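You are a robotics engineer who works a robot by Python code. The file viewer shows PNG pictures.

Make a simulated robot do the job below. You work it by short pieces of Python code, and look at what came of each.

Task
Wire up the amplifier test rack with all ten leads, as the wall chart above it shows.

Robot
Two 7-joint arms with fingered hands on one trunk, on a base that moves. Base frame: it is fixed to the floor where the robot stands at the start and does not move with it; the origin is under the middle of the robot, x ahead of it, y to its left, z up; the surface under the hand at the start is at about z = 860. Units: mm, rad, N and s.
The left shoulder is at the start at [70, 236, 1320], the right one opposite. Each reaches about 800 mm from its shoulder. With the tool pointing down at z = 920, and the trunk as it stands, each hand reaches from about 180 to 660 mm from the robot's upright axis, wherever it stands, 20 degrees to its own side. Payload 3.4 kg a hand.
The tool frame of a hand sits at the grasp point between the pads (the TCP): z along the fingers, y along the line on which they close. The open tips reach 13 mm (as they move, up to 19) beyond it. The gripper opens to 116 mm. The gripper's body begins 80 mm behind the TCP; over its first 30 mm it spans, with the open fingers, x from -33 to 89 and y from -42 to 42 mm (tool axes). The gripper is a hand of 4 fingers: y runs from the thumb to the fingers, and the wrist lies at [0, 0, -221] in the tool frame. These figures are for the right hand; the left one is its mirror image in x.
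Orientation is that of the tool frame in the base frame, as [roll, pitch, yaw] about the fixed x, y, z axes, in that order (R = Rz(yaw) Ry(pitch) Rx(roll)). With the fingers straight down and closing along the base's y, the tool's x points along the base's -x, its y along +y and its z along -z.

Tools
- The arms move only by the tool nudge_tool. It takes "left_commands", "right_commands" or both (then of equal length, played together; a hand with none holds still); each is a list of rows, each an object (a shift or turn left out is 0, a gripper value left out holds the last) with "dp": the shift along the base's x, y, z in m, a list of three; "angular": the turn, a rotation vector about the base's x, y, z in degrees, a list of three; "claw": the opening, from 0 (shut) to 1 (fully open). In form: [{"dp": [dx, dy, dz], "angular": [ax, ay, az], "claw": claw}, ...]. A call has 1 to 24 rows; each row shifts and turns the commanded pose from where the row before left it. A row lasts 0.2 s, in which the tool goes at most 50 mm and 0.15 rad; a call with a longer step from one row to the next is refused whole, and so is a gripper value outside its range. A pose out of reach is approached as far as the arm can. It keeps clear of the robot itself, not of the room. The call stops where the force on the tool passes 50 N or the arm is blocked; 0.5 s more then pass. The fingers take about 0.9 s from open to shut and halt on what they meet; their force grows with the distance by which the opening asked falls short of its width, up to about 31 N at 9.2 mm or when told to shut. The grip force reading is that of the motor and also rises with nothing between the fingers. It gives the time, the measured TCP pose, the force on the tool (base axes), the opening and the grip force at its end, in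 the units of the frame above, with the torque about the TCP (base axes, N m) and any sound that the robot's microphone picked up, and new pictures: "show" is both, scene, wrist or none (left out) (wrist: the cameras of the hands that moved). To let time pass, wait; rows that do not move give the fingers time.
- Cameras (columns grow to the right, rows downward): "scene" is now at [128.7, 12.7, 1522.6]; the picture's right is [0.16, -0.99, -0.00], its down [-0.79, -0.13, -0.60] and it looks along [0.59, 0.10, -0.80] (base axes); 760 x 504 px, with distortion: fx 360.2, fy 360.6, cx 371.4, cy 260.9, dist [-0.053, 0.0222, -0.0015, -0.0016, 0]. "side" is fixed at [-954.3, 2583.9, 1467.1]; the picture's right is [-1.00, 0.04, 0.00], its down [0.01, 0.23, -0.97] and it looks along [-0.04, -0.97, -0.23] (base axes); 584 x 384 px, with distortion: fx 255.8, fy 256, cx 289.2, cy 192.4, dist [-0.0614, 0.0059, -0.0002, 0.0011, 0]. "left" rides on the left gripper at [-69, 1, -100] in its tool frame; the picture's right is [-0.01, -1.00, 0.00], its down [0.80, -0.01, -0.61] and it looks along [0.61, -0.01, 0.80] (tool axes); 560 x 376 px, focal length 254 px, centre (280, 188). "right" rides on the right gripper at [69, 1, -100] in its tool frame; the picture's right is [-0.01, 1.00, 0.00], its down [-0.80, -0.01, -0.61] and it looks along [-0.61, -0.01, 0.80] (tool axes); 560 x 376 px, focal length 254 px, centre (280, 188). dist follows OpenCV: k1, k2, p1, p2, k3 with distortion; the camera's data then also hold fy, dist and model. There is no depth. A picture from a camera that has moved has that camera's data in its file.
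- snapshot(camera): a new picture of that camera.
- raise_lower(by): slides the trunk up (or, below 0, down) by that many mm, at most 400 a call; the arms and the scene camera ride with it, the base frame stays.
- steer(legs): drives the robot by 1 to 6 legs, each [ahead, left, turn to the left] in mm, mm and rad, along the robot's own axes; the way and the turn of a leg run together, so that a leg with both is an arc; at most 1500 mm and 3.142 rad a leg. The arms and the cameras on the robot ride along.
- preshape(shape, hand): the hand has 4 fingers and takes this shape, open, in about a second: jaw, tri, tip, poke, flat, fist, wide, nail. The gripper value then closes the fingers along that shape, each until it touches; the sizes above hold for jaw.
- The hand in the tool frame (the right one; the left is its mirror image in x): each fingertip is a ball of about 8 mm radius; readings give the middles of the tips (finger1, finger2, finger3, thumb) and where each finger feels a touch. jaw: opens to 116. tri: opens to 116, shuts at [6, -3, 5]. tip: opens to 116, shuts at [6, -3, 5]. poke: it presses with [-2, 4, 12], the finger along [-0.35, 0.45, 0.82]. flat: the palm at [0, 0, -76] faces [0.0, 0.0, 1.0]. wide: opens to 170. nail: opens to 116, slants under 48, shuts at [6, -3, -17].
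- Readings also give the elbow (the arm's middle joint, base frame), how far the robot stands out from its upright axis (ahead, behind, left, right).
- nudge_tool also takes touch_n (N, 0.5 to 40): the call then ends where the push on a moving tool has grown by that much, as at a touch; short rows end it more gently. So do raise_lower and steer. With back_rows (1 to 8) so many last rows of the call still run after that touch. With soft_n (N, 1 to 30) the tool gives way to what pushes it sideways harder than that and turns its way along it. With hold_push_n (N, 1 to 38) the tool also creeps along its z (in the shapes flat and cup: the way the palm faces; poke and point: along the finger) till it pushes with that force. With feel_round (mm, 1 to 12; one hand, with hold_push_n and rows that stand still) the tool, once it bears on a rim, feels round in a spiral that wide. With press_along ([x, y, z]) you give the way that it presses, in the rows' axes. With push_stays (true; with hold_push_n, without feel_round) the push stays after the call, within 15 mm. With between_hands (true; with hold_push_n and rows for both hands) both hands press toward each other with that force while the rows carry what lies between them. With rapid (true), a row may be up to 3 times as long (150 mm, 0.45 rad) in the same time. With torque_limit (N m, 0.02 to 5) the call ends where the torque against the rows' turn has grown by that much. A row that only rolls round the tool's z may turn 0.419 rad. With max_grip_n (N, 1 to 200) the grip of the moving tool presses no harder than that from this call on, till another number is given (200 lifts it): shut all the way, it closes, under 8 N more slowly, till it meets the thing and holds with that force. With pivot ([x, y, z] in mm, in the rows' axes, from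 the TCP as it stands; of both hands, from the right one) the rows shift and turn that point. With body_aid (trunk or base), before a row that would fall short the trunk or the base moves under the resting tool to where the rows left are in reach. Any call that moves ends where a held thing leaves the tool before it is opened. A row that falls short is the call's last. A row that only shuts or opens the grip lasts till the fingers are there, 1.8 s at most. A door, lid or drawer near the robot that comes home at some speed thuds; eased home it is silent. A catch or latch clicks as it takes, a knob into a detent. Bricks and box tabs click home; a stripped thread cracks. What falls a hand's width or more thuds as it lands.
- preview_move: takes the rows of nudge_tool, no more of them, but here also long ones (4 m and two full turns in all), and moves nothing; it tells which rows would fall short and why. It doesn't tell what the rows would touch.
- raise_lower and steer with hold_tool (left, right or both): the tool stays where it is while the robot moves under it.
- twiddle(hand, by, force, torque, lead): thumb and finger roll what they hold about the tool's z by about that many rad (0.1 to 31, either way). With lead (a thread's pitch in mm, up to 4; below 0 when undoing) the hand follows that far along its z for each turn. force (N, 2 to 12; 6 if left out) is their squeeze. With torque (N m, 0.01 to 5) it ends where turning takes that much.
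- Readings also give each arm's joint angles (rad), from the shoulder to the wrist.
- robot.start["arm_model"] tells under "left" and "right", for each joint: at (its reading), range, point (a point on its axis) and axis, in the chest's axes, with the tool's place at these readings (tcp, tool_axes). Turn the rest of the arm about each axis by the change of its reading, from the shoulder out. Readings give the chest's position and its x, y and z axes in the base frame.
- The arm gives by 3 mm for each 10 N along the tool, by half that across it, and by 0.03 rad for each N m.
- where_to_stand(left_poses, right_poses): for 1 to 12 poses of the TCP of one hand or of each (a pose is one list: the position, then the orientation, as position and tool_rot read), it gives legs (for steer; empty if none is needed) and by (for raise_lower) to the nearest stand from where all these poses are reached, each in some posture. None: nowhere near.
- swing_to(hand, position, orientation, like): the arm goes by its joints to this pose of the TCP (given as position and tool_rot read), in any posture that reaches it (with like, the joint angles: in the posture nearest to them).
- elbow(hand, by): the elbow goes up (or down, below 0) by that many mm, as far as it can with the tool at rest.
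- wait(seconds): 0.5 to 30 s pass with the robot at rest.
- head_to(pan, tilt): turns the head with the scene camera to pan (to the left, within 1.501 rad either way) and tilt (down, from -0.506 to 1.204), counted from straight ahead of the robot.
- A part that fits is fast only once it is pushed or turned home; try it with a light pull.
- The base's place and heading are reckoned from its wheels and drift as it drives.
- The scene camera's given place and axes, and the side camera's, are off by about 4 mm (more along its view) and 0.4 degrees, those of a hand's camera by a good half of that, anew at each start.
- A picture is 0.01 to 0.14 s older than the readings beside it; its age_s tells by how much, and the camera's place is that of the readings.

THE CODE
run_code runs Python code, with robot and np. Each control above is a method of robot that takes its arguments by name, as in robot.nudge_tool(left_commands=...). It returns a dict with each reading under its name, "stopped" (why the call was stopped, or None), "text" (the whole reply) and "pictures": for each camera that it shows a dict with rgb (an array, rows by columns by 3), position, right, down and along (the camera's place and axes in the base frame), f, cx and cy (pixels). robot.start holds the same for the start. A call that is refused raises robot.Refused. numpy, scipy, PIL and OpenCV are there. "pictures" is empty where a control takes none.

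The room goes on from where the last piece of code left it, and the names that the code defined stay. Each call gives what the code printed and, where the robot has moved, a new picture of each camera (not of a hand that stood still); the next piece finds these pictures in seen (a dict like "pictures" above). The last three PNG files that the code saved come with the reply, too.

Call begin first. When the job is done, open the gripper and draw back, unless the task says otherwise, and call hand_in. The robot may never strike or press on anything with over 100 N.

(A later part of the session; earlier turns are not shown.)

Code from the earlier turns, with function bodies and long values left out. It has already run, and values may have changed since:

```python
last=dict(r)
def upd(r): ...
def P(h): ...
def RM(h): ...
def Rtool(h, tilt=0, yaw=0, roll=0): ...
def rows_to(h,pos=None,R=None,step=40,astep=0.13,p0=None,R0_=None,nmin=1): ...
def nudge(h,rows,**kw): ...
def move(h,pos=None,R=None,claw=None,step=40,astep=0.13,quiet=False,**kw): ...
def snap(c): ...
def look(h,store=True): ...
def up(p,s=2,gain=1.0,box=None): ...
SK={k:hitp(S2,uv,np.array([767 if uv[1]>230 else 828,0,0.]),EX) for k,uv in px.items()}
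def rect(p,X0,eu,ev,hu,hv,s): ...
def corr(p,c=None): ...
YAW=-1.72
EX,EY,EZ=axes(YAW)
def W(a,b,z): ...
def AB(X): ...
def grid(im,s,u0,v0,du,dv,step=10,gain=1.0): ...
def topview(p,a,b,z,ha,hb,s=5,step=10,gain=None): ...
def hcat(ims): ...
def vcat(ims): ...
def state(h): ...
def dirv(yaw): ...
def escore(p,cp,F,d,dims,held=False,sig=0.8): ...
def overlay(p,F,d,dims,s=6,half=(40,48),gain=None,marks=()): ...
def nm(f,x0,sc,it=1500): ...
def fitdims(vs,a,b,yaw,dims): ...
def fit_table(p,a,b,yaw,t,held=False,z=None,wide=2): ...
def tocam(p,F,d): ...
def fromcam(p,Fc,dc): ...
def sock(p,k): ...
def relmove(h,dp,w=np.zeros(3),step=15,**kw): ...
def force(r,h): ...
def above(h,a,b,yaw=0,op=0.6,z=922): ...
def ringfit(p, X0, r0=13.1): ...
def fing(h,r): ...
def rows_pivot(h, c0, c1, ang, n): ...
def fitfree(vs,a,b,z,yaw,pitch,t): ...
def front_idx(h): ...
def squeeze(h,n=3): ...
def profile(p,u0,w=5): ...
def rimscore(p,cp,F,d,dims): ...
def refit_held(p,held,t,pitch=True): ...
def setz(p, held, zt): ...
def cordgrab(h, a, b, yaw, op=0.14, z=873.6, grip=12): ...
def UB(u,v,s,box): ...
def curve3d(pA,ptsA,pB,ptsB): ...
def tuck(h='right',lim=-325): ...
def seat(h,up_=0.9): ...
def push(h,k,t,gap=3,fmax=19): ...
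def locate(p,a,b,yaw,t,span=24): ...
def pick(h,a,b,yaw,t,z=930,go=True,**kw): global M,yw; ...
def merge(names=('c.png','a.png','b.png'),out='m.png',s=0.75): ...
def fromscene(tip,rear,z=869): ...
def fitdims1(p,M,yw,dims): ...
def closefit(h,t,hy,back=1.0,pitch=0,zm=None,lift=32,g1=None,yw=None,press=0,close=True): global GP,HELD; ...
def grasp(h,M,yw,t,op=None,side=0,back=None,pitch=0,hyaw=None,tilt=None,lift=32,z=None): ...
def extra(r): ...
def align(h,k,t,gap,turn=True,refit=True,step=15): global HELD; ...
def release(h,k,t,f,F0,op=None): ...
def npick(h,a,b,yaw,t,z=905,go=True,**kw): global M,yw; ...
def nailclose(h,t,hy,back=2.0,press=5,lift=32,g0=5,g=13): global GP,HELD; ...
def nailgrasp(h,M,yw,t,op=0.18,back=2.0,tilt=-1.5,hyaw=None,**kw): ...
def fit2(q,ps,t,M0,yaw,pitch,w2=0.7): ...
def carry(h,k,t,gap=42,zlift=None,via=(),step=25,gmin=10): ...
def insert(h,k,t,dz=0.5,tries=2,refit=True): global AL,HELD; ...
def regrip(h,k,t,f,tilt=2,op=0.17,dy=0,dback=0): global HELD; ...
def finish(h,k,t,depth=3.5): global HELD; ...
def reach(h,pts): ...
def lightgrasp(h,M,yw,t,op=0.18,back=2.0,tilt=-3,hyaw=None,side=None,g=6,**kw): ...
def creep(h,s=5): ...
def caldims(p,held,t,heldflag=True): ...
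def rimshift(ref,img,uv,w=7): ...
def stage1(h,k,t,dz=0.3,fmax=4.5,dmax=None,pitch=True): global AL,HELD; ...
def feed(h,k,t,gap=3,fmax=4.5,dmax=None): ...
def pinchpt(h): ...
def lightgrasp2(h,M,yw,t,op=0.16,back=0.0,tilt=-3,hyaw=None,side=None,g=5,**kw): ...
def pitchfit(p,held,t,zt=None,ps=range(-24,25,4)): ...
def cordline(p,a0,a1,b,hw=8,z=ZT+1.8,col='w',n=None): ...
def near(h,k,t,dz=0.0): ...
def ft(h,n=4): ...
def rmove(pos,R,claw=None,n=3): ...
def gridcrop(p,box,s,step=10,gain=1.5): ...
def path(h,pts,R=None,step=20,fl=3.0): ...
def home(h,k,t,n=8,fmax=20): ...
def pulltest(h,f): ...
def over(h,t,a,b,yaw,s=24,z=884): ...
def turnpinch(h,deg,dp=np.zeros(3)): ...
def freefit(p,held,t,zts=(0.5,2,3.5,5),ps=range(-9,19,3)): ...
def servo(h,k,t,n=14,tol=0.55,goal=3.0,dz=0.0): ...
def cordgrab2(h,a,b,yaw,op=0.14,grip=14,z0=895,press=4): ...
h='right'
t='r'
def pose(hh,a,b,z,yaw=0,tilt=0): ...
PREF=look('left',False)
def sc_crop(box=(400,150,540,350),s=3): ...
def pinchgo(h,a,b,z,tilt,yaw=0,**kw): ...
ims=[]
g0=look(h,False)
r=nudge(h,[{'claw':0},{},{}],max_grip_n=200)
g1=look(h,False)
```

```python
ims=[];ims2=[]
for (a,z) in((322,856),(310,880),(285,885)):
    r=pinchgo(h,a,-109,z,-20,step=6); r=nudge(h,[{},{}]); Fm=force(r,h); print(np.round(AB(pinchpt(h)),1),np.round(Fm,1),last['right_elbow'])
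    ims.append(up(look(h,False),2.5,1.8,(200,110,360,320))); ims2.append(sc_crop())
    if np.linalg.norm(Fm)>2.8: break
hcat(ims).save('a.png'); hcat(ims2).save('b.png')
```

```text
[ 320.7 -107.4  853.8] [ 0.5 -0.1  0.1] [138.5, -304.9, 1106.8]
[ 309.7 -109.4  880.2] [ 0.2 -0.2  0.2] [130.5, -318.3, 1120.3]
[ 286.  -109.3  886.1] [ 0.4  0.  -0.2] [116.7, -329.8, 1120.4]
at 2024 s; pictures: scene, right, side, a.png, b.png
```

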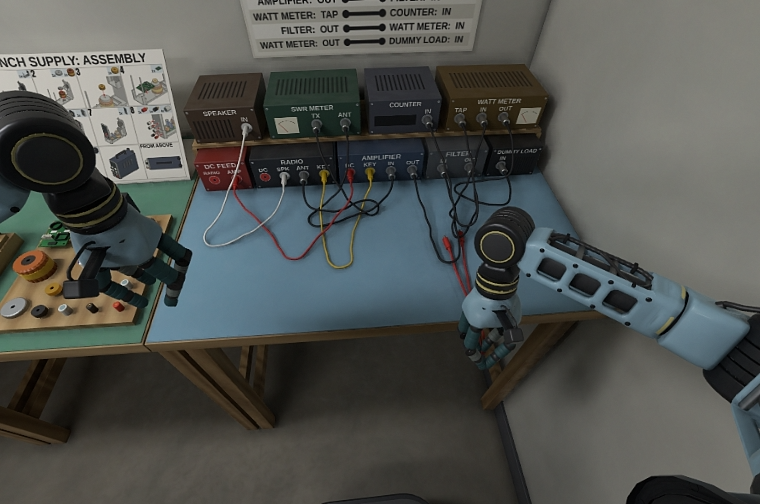

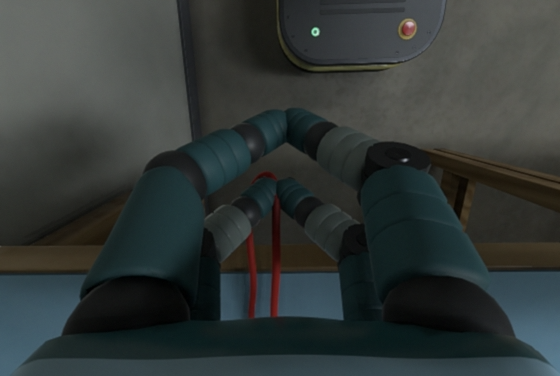

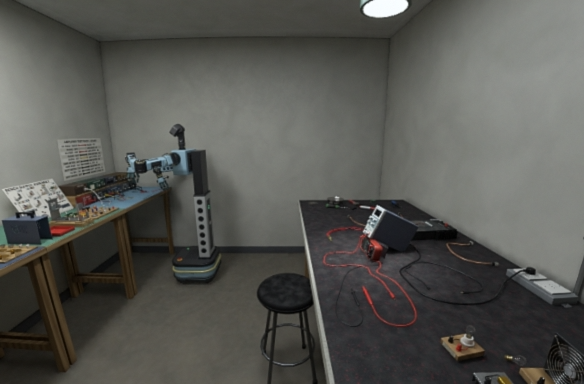

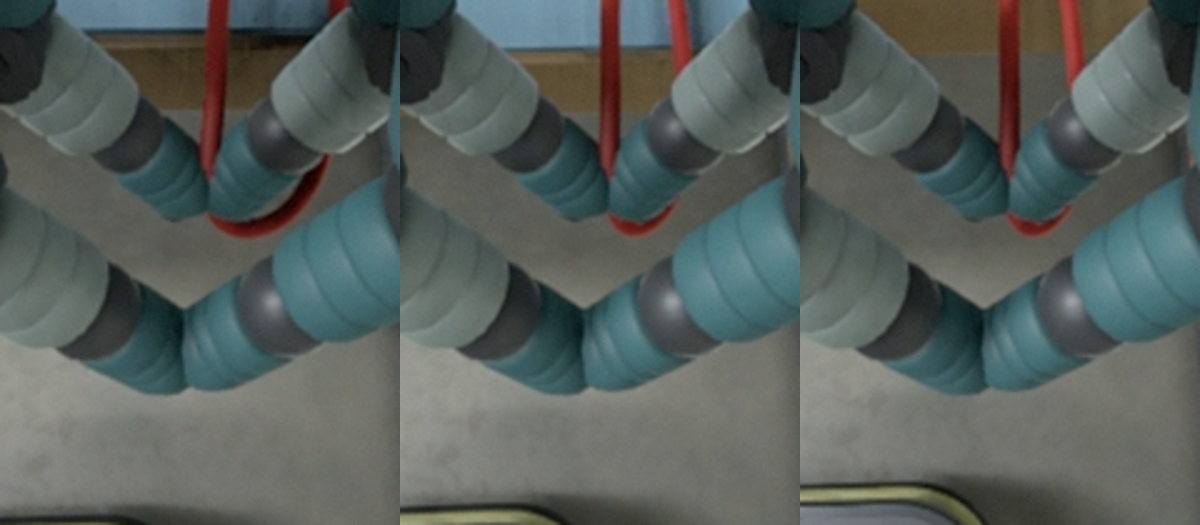

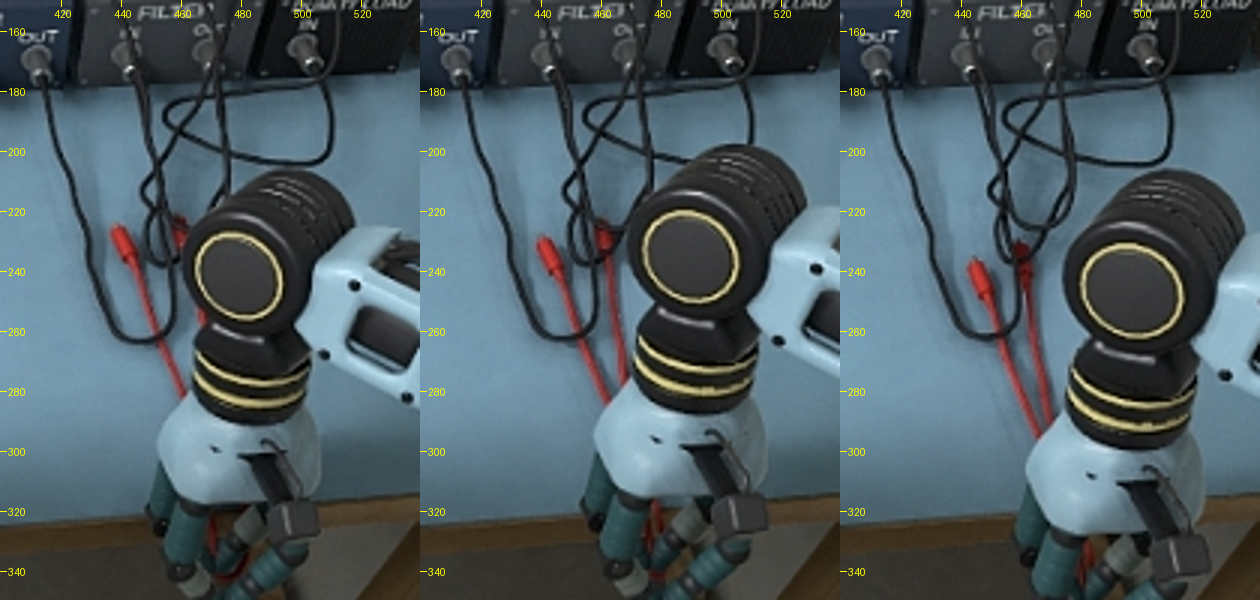

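```python
ims2=[]
for (a,b,z) in((260,-105,888),(235,-100,892),(212,-95,896),(192,-90,900)):
    r=pinchgo(h,a,b,z,-20,step=7); r=nudge(h,[{},{}]); Fm=force(r,h); print(np.round(AB(pinchpt(h)),1),np.round(Fm,1),last['right_elbow'])
    ims2.append(sc_crop())
    if np.linalg.norm(Fm)>2.5: break
    if last['right_elbow'][1]<-348: tuck(lim=-345)
hcat(ims2).save('b.png')
```

```text
[ 260.6 -104.7  886.7] [0.1 0.1 0.1] [106.0, -337.0, 1126.3]
[ 231.5 -100.   893.4] [ 0.3 -0.2 -0.3] [95.3, -344.0, 1125.2]
[213.2 -94.4 896. ] [ 0.3 -0.1 -0.2] [86.9, -349.7, 1128.4]
[191.4 -90.1 900.6] [-0.1 -0.1  0. ] [65.9, -343.7, 1101.4]
at 2041 s; pictures: scene, right, side, b.png
```

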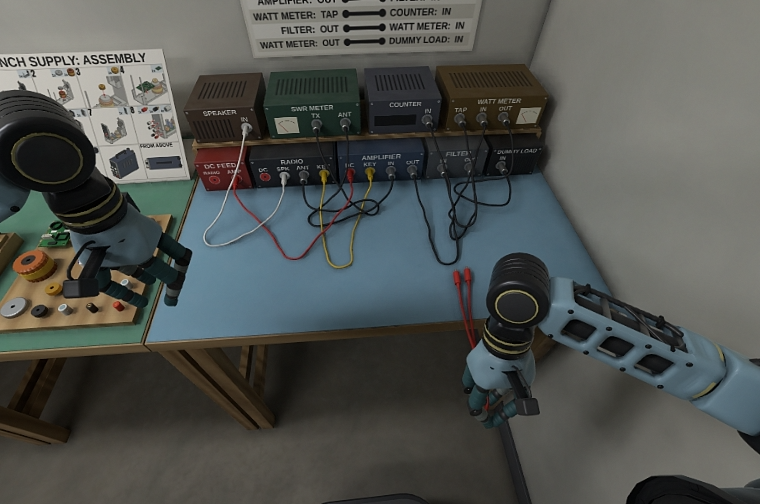

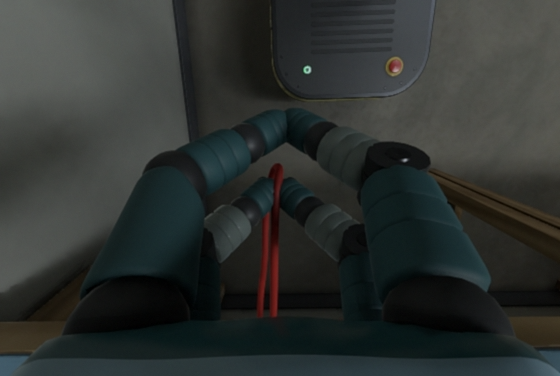

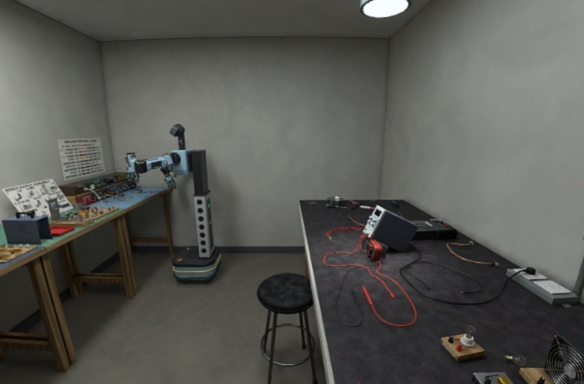

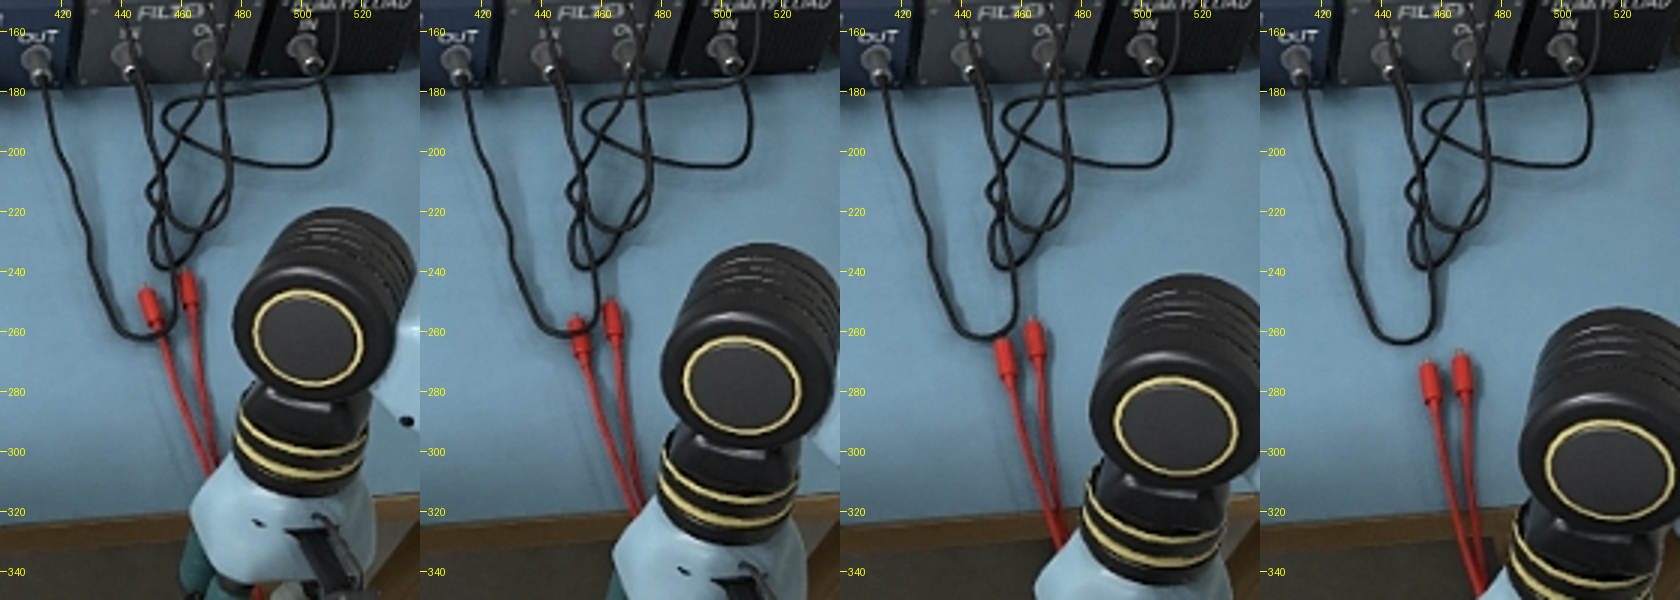

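```python
path('left',[(330,500,1070)],None,step=30)
def pinchpose(h,a,b,z,tilt,yaw):
    R=Rtool(h,tilt,YAW+yaw);fx=np.array([-19. if h=='right' else 19.,0,4.5]); return W(a,b,z)-R@fx,R
def chain(h,pts):
    rows=[];p0=P(h);R0=RM(h)
    for pt in pts:
        p1,R1=pinchpose(h,*pt); rows+=rows_to(h,p1,R1,step=400,astep=2,p0=p0,R0_=R0); p0,R0=p1,R1
    return rows
pts=[(215,-20,915,-20,-20),(265,50,925,-20,-40),(335,105,925,-20,-60),(410,140,915,-20,-80),(425,200,905,-25,-85),(425,250,900,-30,-85),(425,300,900,-35,-85),(425,350,900,-40,-85),(425,400,900,-45,-85)]
print(robot.preview_move(right_commands=chain(h,pts))['text'])
```

```text
left ab [ 330.06  502.13 1070.  ] rotErr [ 0.04  0.29 -0.49] F [ 0.2 -0.2 -0.1] w 23.1 g 0.0 elb [66.0, 604.5, 1246.1] 
right hand would fall short: row 8, 9 (row 8: the arm would meet the robot's body; short by 50.0 mm and 0.087 rad; no clear posture reaches the last pose from here; it does with the base 71.0 mm ahead and 71.0 to the left; with body_aid the robot looks for a place from which the rows are in reach)
right fingertips at the last pose, as now bent (base frame): [[442.0, 415.0, 925.0], [440.0, 387.0, 899.0], [430.0, 387.0, 898.0], [433.0, 413.0, 927.0]]
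at 2046 s; pictures: scene, left, side
```

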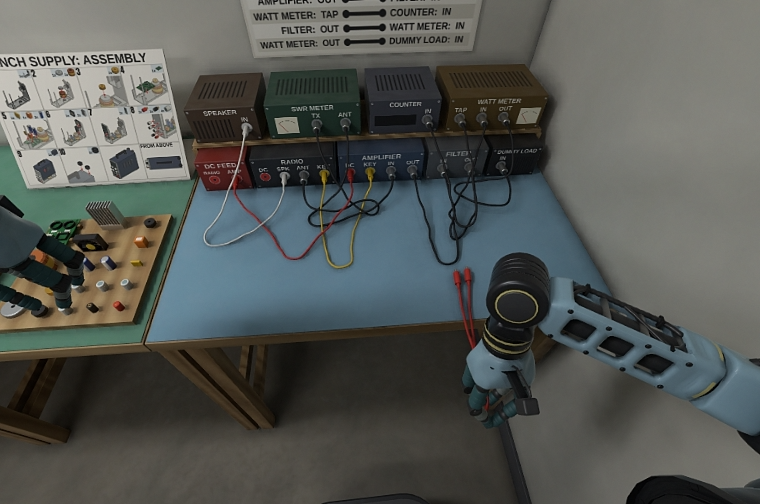

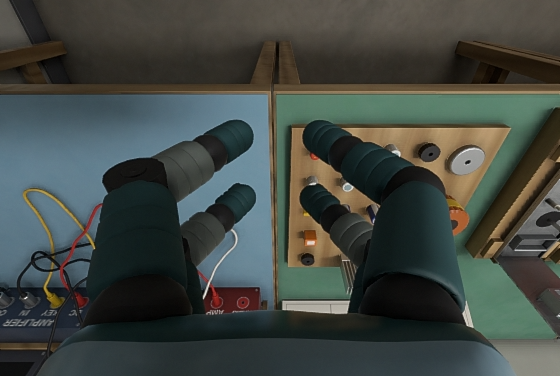

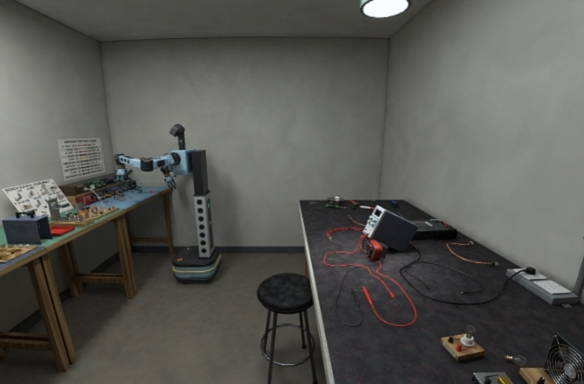

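```python
ims=[]
for pt in pts[:7]:
    r=pinchgo(h,*pt,step=16); Fm=np.array(last[h+'_wrist_force']); print(np.round(AB(pinchpt(h))),np.round(Fm,1),np.round(last['right_elbow']))
    if pt in(pts[1],pts[3],pts[6]): ims.append(gridcrop(snap('scene'),(200,200,520,400),2,40,1.3))
    if r['stopped'] or np.linalg.norm(Fm)>3: break
hcat(ims).save('a.png')
```

```text
[218. -20. 915.] [ 0.3 -1.3 -0.6] [ 117. -306. 1094.]
[264.  50. 924.] [ 0.2 -0.3  0.6] [ 147. -253. 1076.]
[335. 105. 925.] [ 0.7  0.3 -0.4] [ 180. -192. 1078.]
[410. 142. 916.] [ 1.1 -0.7 -0.2] [ 206. -144. 1094.]
[424. 198. 903.] [ 0.2  0.5 -0.1] [ 204. -101. 1102.]
[426. 250. 901.] [-0.1 -0.9  0.1] [ 206.  -61. 1111.]
[425. 300. 901.] [-0.5  0.3 -0.3] [ 202.  -18. 1136.]
at 2064 s; pictures: scene, right, side, a.png
```

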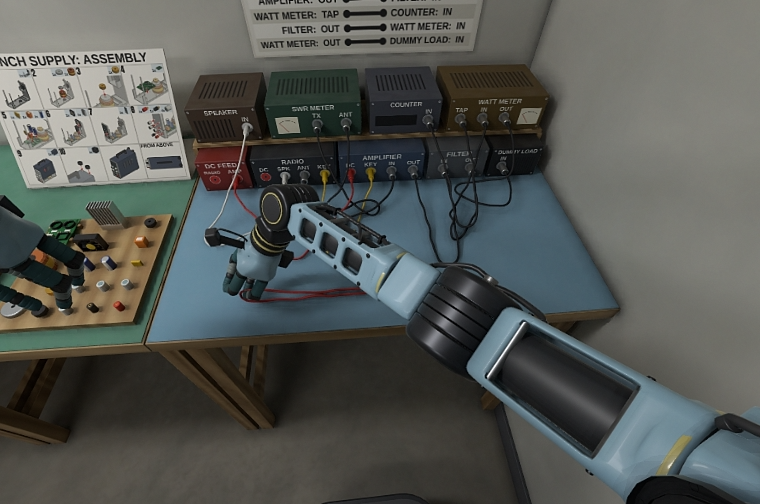

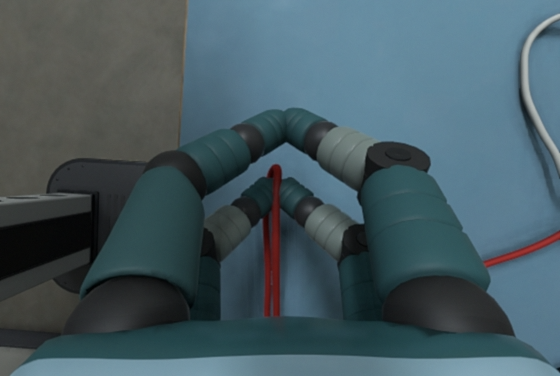

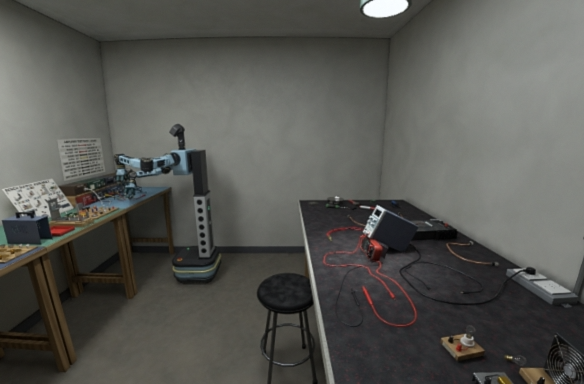

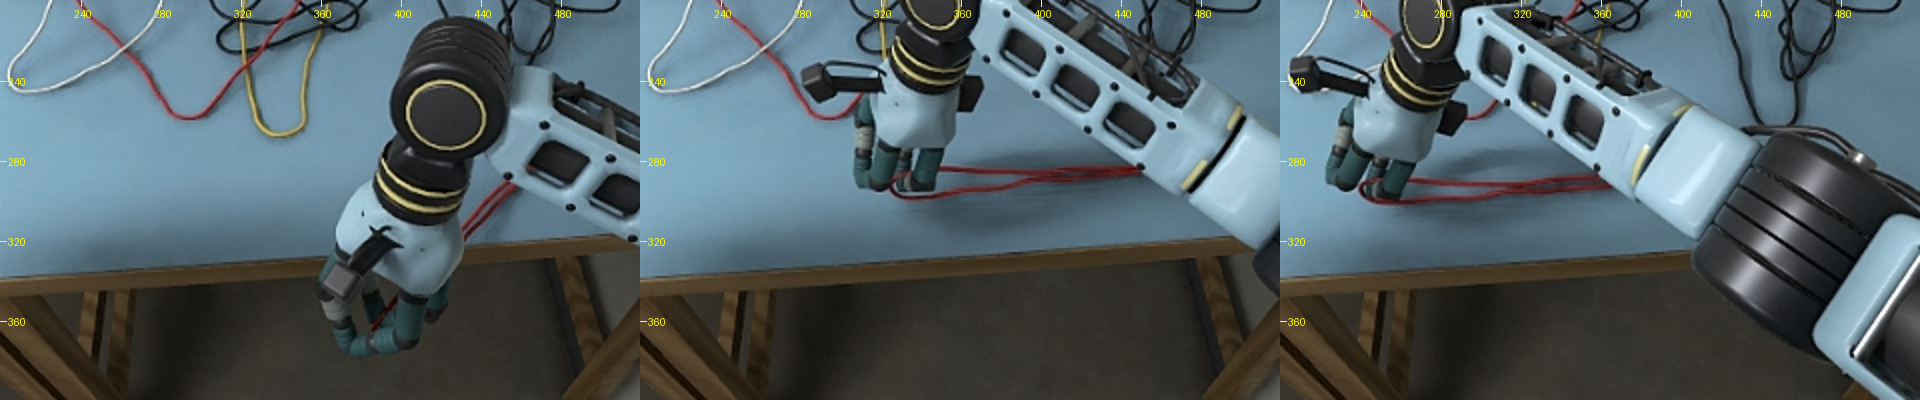

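```python
path('left',[(240,480,1080)],None,step=30)
r=upd(robot.steer(legs=[[0,130,0.0]])); extra(r); print(r['stopped'],last['robot x, y, heading']); state('right')
pp=AB(pinchpt(h)); print(pp)
r=pinchgo(h,pp[0]-2,pp[1]-6,888,-25,-85,step=5); q=look(h,False); state(h)
gridcrop(snap('scene'),(200,200,520,400),4,40,1.3).save('a.png')
```

```text
left ab [ 242.78  479.85 1079.1 ] rotErr [ 0.04  0.11 -0.49] F [-1.  -0.4 -0.4] w 23.1 g 0.1 elb [-9.2, 617.2, 1271.9] 
None [-91.2, 236.9, -0.014]
right ab [422.34 443.12 913.8 ] rotErr [ 26.6   27.43 -82.12] F [ 0.2 -0.2  0.2] w 0.1 g 30.7 elb [203.0, 111.6, 1137.2] 
[423.47 430.16 899.24]
right ab [418.89 438.02 902.8 ] rotErr [ 20.94  21.32 -83.07] F [-0.8  0.2  0.2] w 0.1 g 30.8 elb [211.5, 124.2, 1174.3]
at 2076 s; pictures: scene, right, left, side, a.png
```

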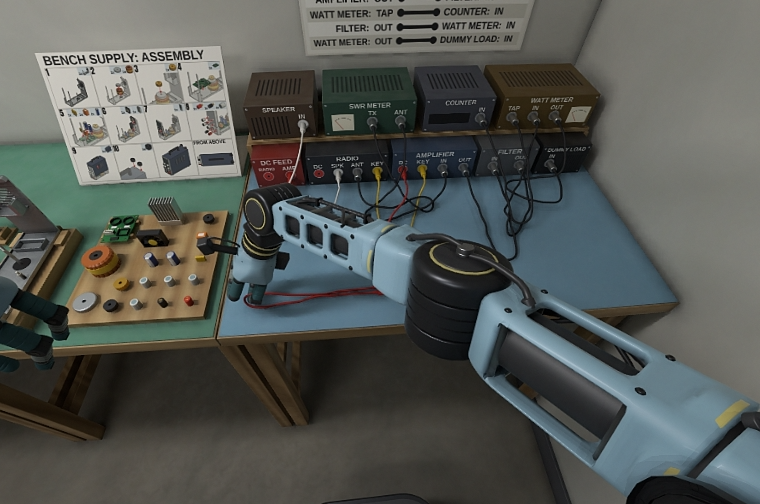

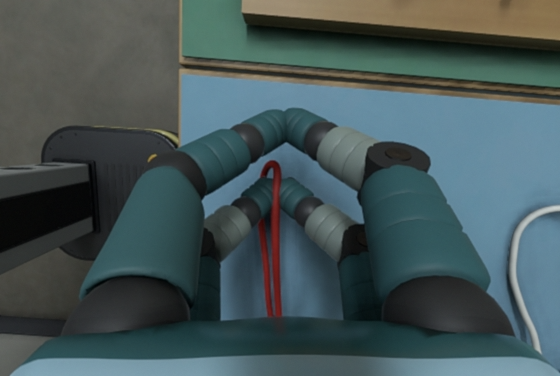

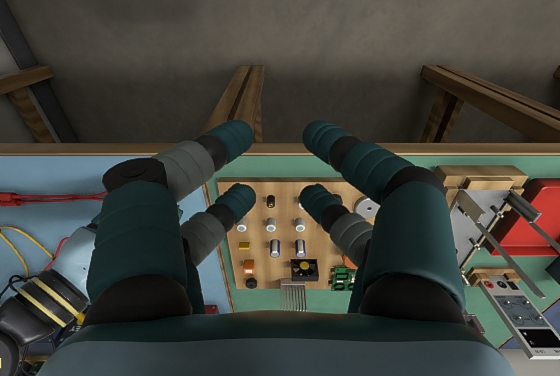

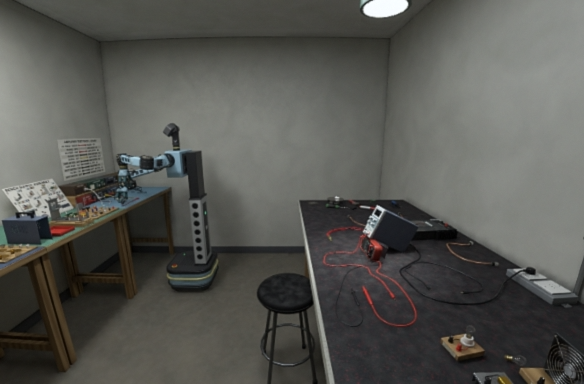

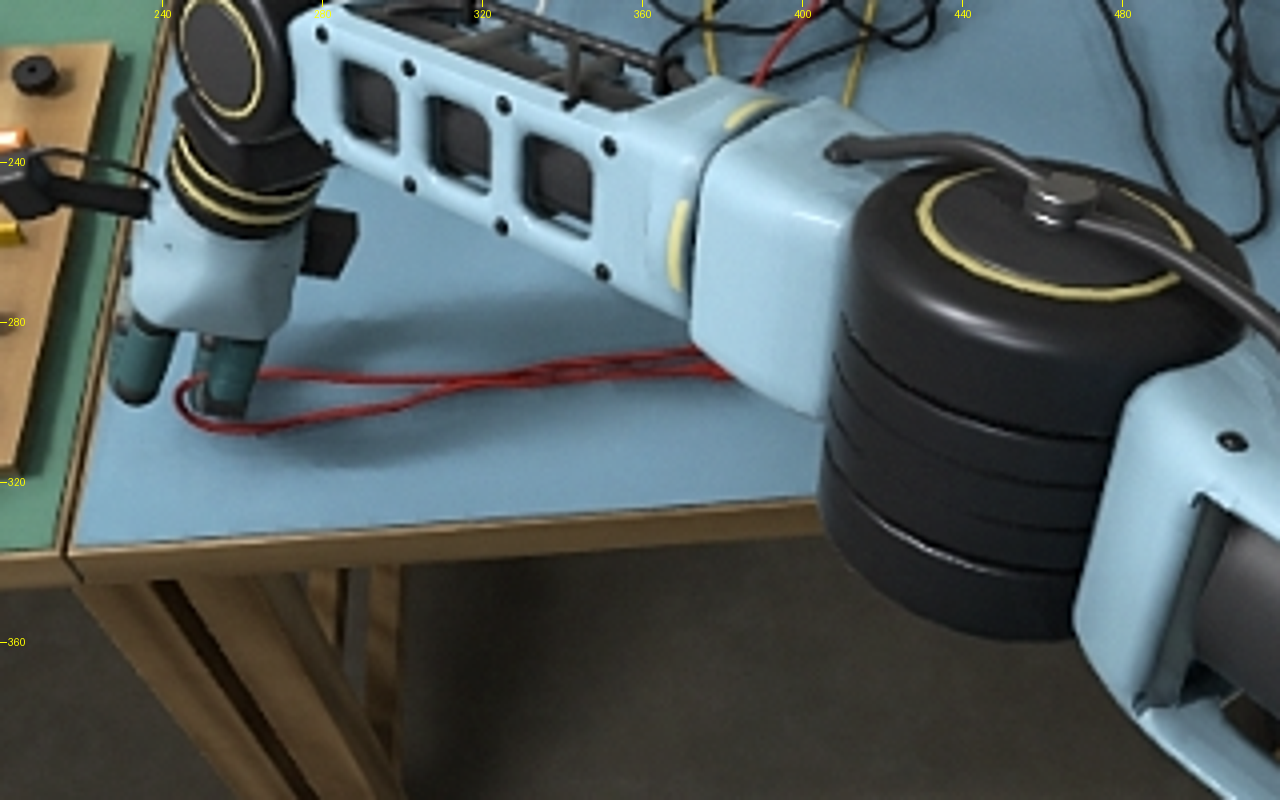

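```python
r=pinchgo(h,450,424,878,-20,-85,step=5); r=pinchgo(h,468,420,873,-20,-85,step=4,touch_n=3)
nudge(h,[{'claw':0.22},{},{}]); q=look(h,False)
relmove(h,45*EZ,step=10); q2=look(h,False)
hcat([up(g,2,1.5,(160,60,400,320)) for g in(q,q2)]).save('b.png')
rmove(W(400,330,1000),Rtool(h,-20,YAW-70)); rmove(W(360,130,1060),Rtool(h,0,YAW-20)); rmove(W(330,0,1085),Rtool(h,10,YAW),claw=0.25)
gridcrop(snap('scene'),(200,200,520,400),4,40,1.3).save('a.png')
```

```text
>> right hand out of reach, approached as far as the arm can: row 1 (row 1: joint 2 at its end (1 is at the shoulder); short by 5.0 mm and 0.017 rad)
  >> right hand out of reach, approached as far as the arm can: row 1 (row 1: the arm would meet the robot's body; short by 4.0 mm and 0.017 rad)
right ab [ 400.44  330.53 1001.3 ] rotErr [ 12.7   16.94 -69.4 ] F [-0.4  0.6 -0.6] w 25.3 g 0.1 elb [253.9, -3.4, 1205.7] 
right ab [ 359.03  129.93 1058.8 ] rotErr [  0.08   0.22 -20.18] F [-0.4  0.  -0.7] w 25.3 g 0.1 elb [214.6, -148.6, 1258.5] 
right ab [ 328.63    0.57 1085.2 ] rotErr [ -0.36 -10.14   0.27] F [0.  0.2 0. ] w 28.9 g 0.0 elb [103.8, -245.7, 1259.5]
at 2092 s; pictures: scene, right, side, b.png, a.png
```

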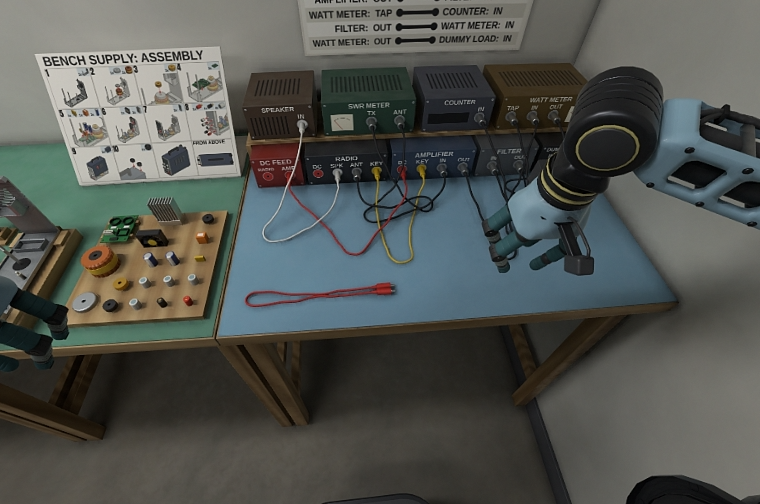

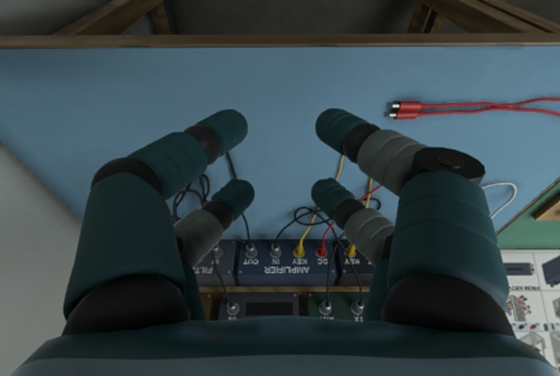

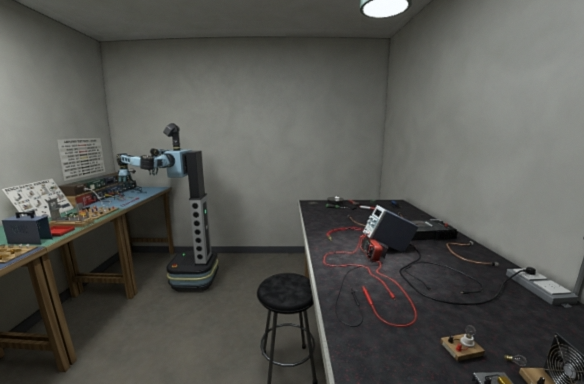

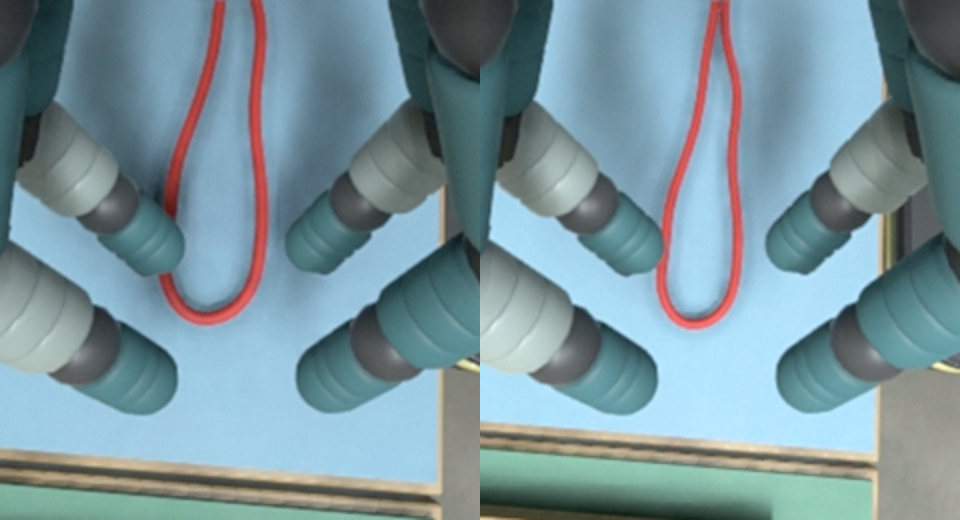

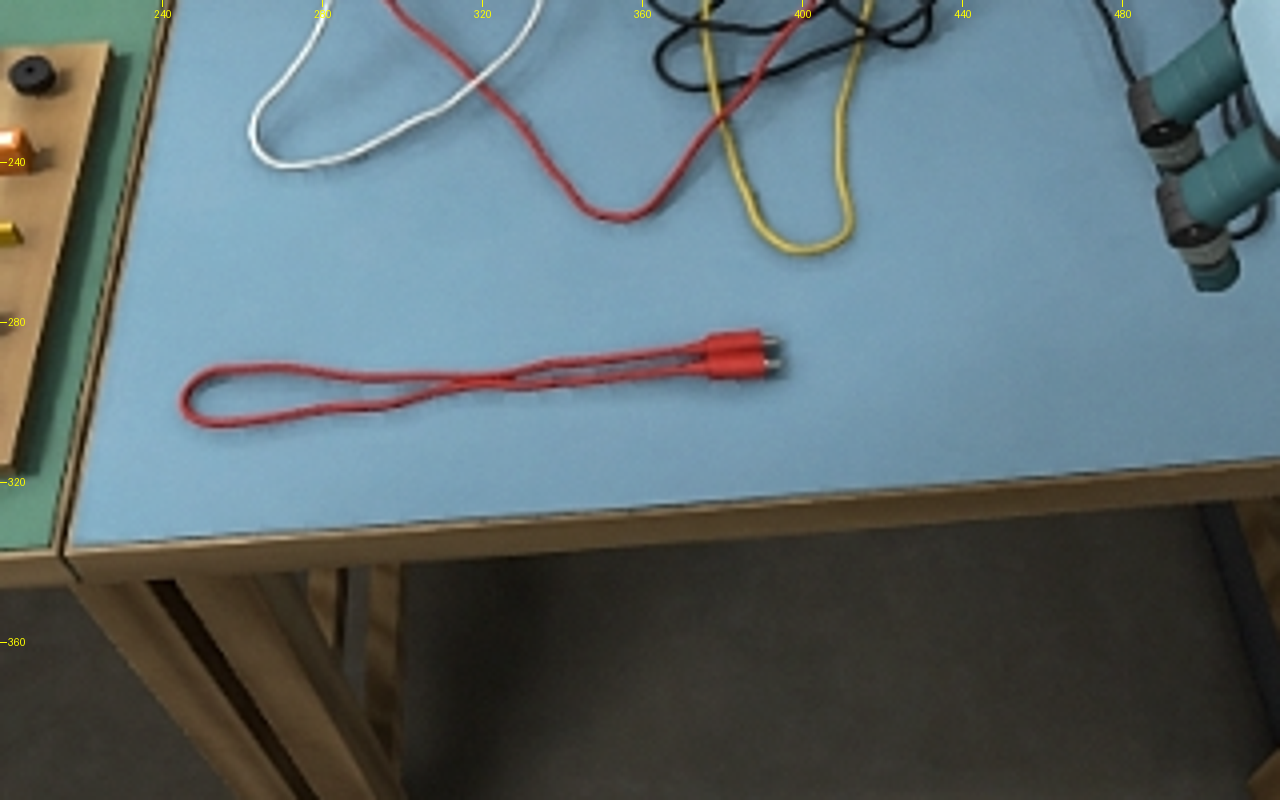

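```python
rmove(W(350,45,1085),Rtool(h,10,YAW)); tuck(lim=-150); state('right')
assert last['right_elbow'][1]>-215
r=upd(robot.steer(legs=[[2,-128,0.0],[0,0,0.014]])); extra(r); print(r['stopped'],last['robot x, y, heading']); state('right')
x,y,th=last['robot x, y, heading']
r=upd(robot.steer(legs=[[160-x,108-y,0.0]])); extra(r); print(r['stopped'],last['robot x, y, heading']); state('right'); state('left')
h='left'
path(h,[(560,400,1070),(620,369,1068)],Rtool(h,0,YAW),step=30); nudge(h,[{'claw':0.7},{}])
p1=look(h,False)
for kk in('FEED_RADIO','RADIO_DC'):
    print(kk,[np.round(AB(ringfit(pp_,SK[kk])[0])-AB(SK[kk]),1) for pp_ in(p1,)])
def panel(p,a=766.8,z=897): return grid(rect(corr(p),W(a,330,z),-EY,-EZ,130,35,5),5,460,z+35,-1,-1,10,1.6)
vcat([panel(PREF),panel(p1)]).save('a.png')
```

```text
right ab [ 352.8    46.01 1084.3 ] rotErr [ -0.37 -10.02   0.15] F [-0.7  0.3 -0.1] w 28.9 g 0.0 elb [151.7, -220.3, 1263.2] 
right ab [ 352.6   45.9 1084. ] rotErr [-0.44 -9.9  -0.02] F [-0.3 -0.2 -0.1] w 29.0 g 0.0 elb [156.8, -198.0, 1179.7] 
None [-82.7, 109.1, 0.006]
right ab [ 359.79  -75.94 1082.4 ] rotErr [-0.48 -9.9   0.88] F [ 0.6 -0.2  0.4] w 29.0 g 0.0 elb [167.9, -324.2, 1181.1] 
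None [158.8, 105.4, -0.002]
right ab [ 600.28  -72.16 1083.3 ] rotErr [-0.44 -9.96  0.6 ] F [ 0.  -0.1 -0.7] w 29.0 g 0.0 elb [406.9, -323.7, 1181.5] 
left ab [ 479.67  490.63 1079.1 ] rotErr [0.15 0.11 0.08] F [-0.6  0.   0.5] w 23.1 g 0.1 elb [229.3, 617.2, 1276.2] 
left ab [ 619.57  366.9  1069.6 ] rotErr [0.1  0.17 0.08] F [-0.3  0.   0.2] w 23.1 g 0.0 elb [409.8, 545.4, 1211.6] 
FEED_RADIO [array([ 0. , -4.7, -1. ])]
RADIO_DC [array([-0. , -5.1, -2. ])]
at 2104 s; pictures: scene, right, left, side, a.png
```

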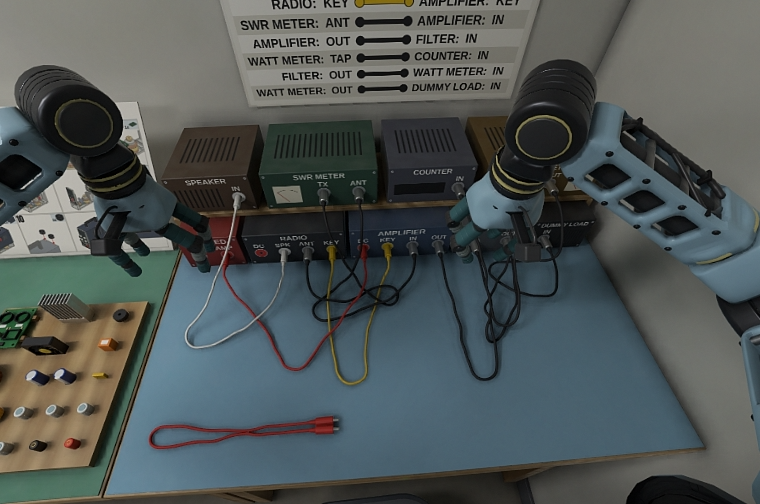

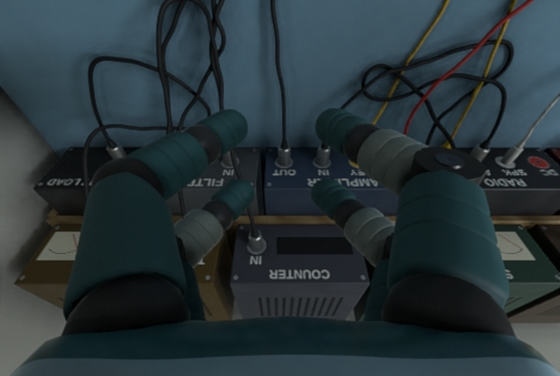

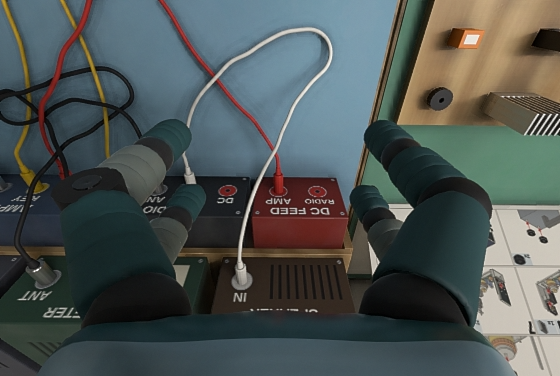

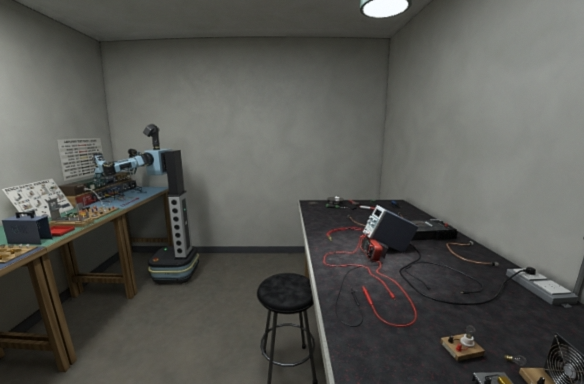

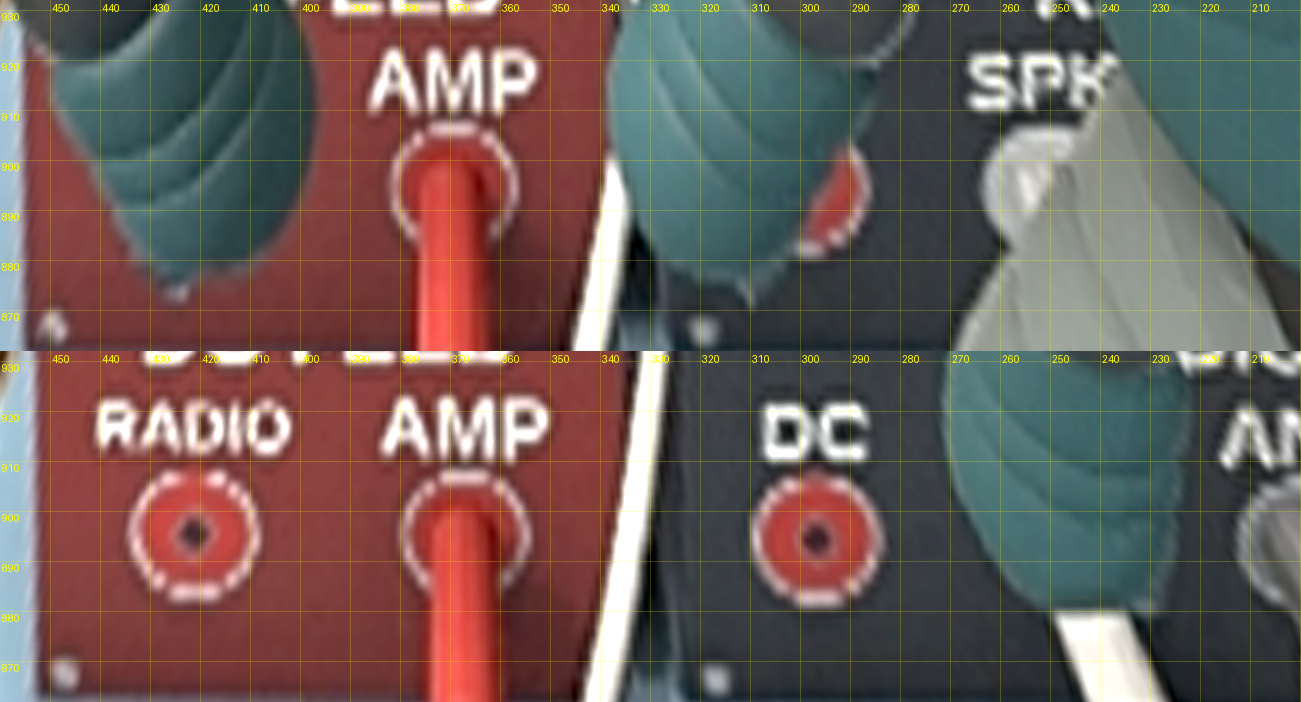

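```python
for kk in('FEED_RADIO','RADIO_DC'): SK[kk]=SK[kk]-2.3*EY-0.5*EX
for pt in [(435,200,875,-90),(470,200,875,-90),(470,200,875,-60),(520,162,875,-14),(728,426,902,0),(728,300,902,0)]:
    print(pt,robot.preview_move(left_commands=rows_to(h,W(*pt[:3]),Rtool(h,0,YAW+pt[3]),step=200,astep=1))['text'].split('\n')[0][:200])
path(h,[(520,330,1040)],Rtool(h,0,YAW-30),step=30); path(h,[(435,235,955)],Rtool(h,0,YAW-88),step=30); p=look(h,False)
topview(p,435,230,866,50,100,7).save('a.png')
```

```text
(435, 200, 875, -90) every row is in reach
(470, 200, 875, -90) every row is in reach
(470, 200, 875, -60) every row is in reach
(520, 162, 875, -14) every row is in reach
(728, 426, 902, 0) every row is in reach
(728, 300, 902, 0) every row is in reach
left ab [ 520.32  333.16 1038.8 ] rotErr [  0.07  -0.08 -30.  ] F [ 0.2 -0.4 -0.4] w 82.0 g 0.0 elb [372.8, 574.9, 1207.1] 
left ab [434.58 234.59 955.8 ] rotErr [  0.02   0.34 -88.27] F [-0.7 -0.2  0.5] w 82.0 g 0.1 elb [407.0, 523.0, 1153.5]
at 2109 s; pictures: scene, left, side, a.png
```

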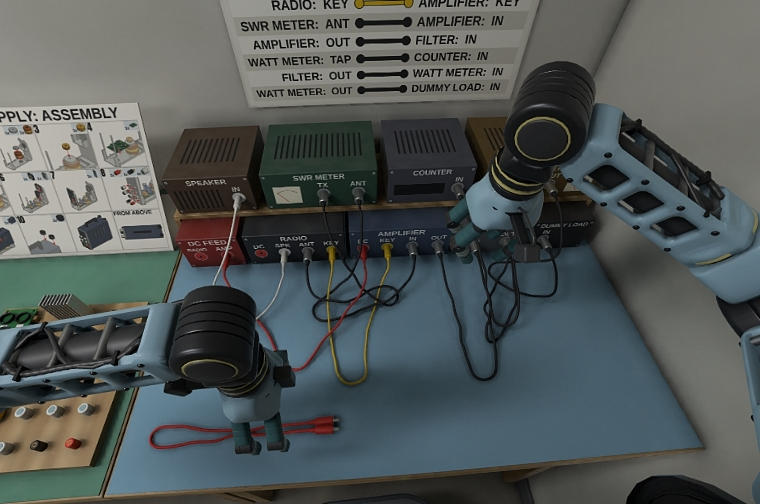

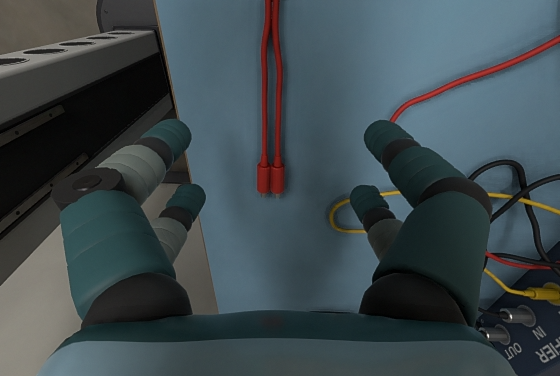

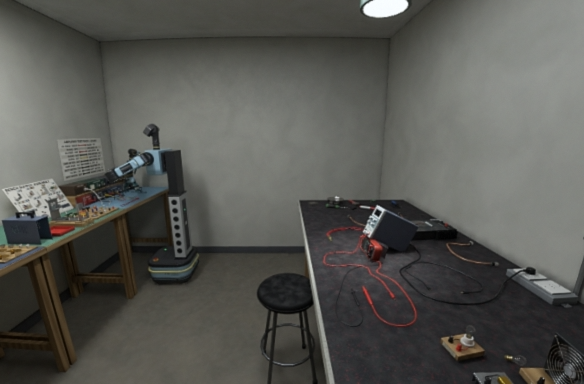

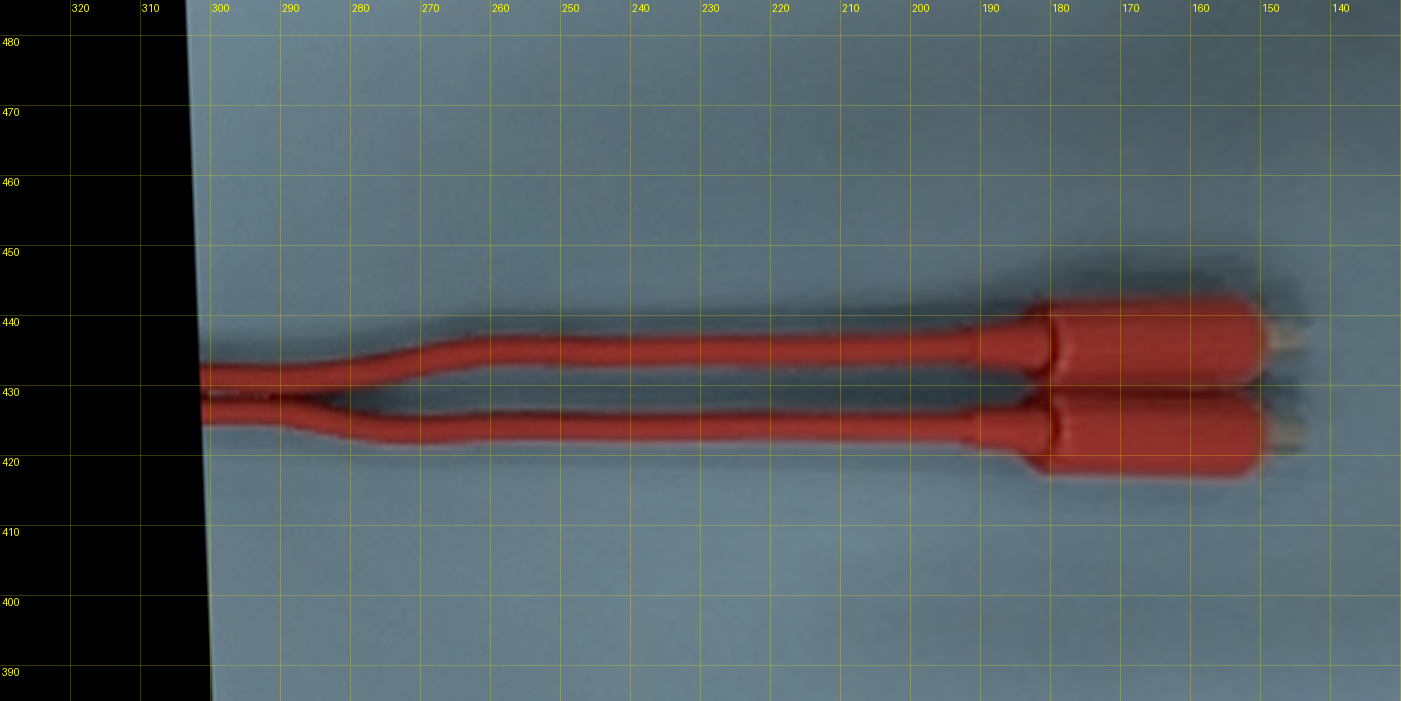

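```python
nudge(h,[{'claw':0.35},{},{}]); tp=np.array(last[h+'_fingertips']); print(tp)
R=Rtool(h,-10,YAW-88); cand=[i for i in range(4) if tp[i,0]>0]; fi=min(cand,key=lambda i:(R@tp[i])@EX); print(fi,AB(R@tp[fi]))
def tipgo(a,b,z,**kw): return move(h,W(a,b,z)-R@tp[fi],R,quiet=True,**kw)
def tippos(): return AB(P(h)+RM(h)@np.array(last[h+'_fingertips'])[fi])
tipgo(431,168,900); tipgo(431,168,888); q=look(h,False); print(tippos())
M1,y1,I1=locate(q,436.5,168.5,-90,t,span=6); M2,y2,I2=locate(q,423.5,168.5,-90,t,span=6)
topview(q,435,180,867,45,45,8).save('a.png')
```

```text
[[-18.7  28.3   3.7]
 [ 19.2  28.5   4.6]
 [ 18.8 -27.5   2.7]
 [-19.9 -29.6   5.6]]
1 [-27.85 -19.09  -7.86]
[430.53 169.03 888.46]
plug mid [437.34 167.15 867.52] yaw -89.2 score 0.98
plug mid [426.12 183.59 867.52] yaw -104.0 score 0.89
at 2114 s; pictures: scene, left, side, a.png
```

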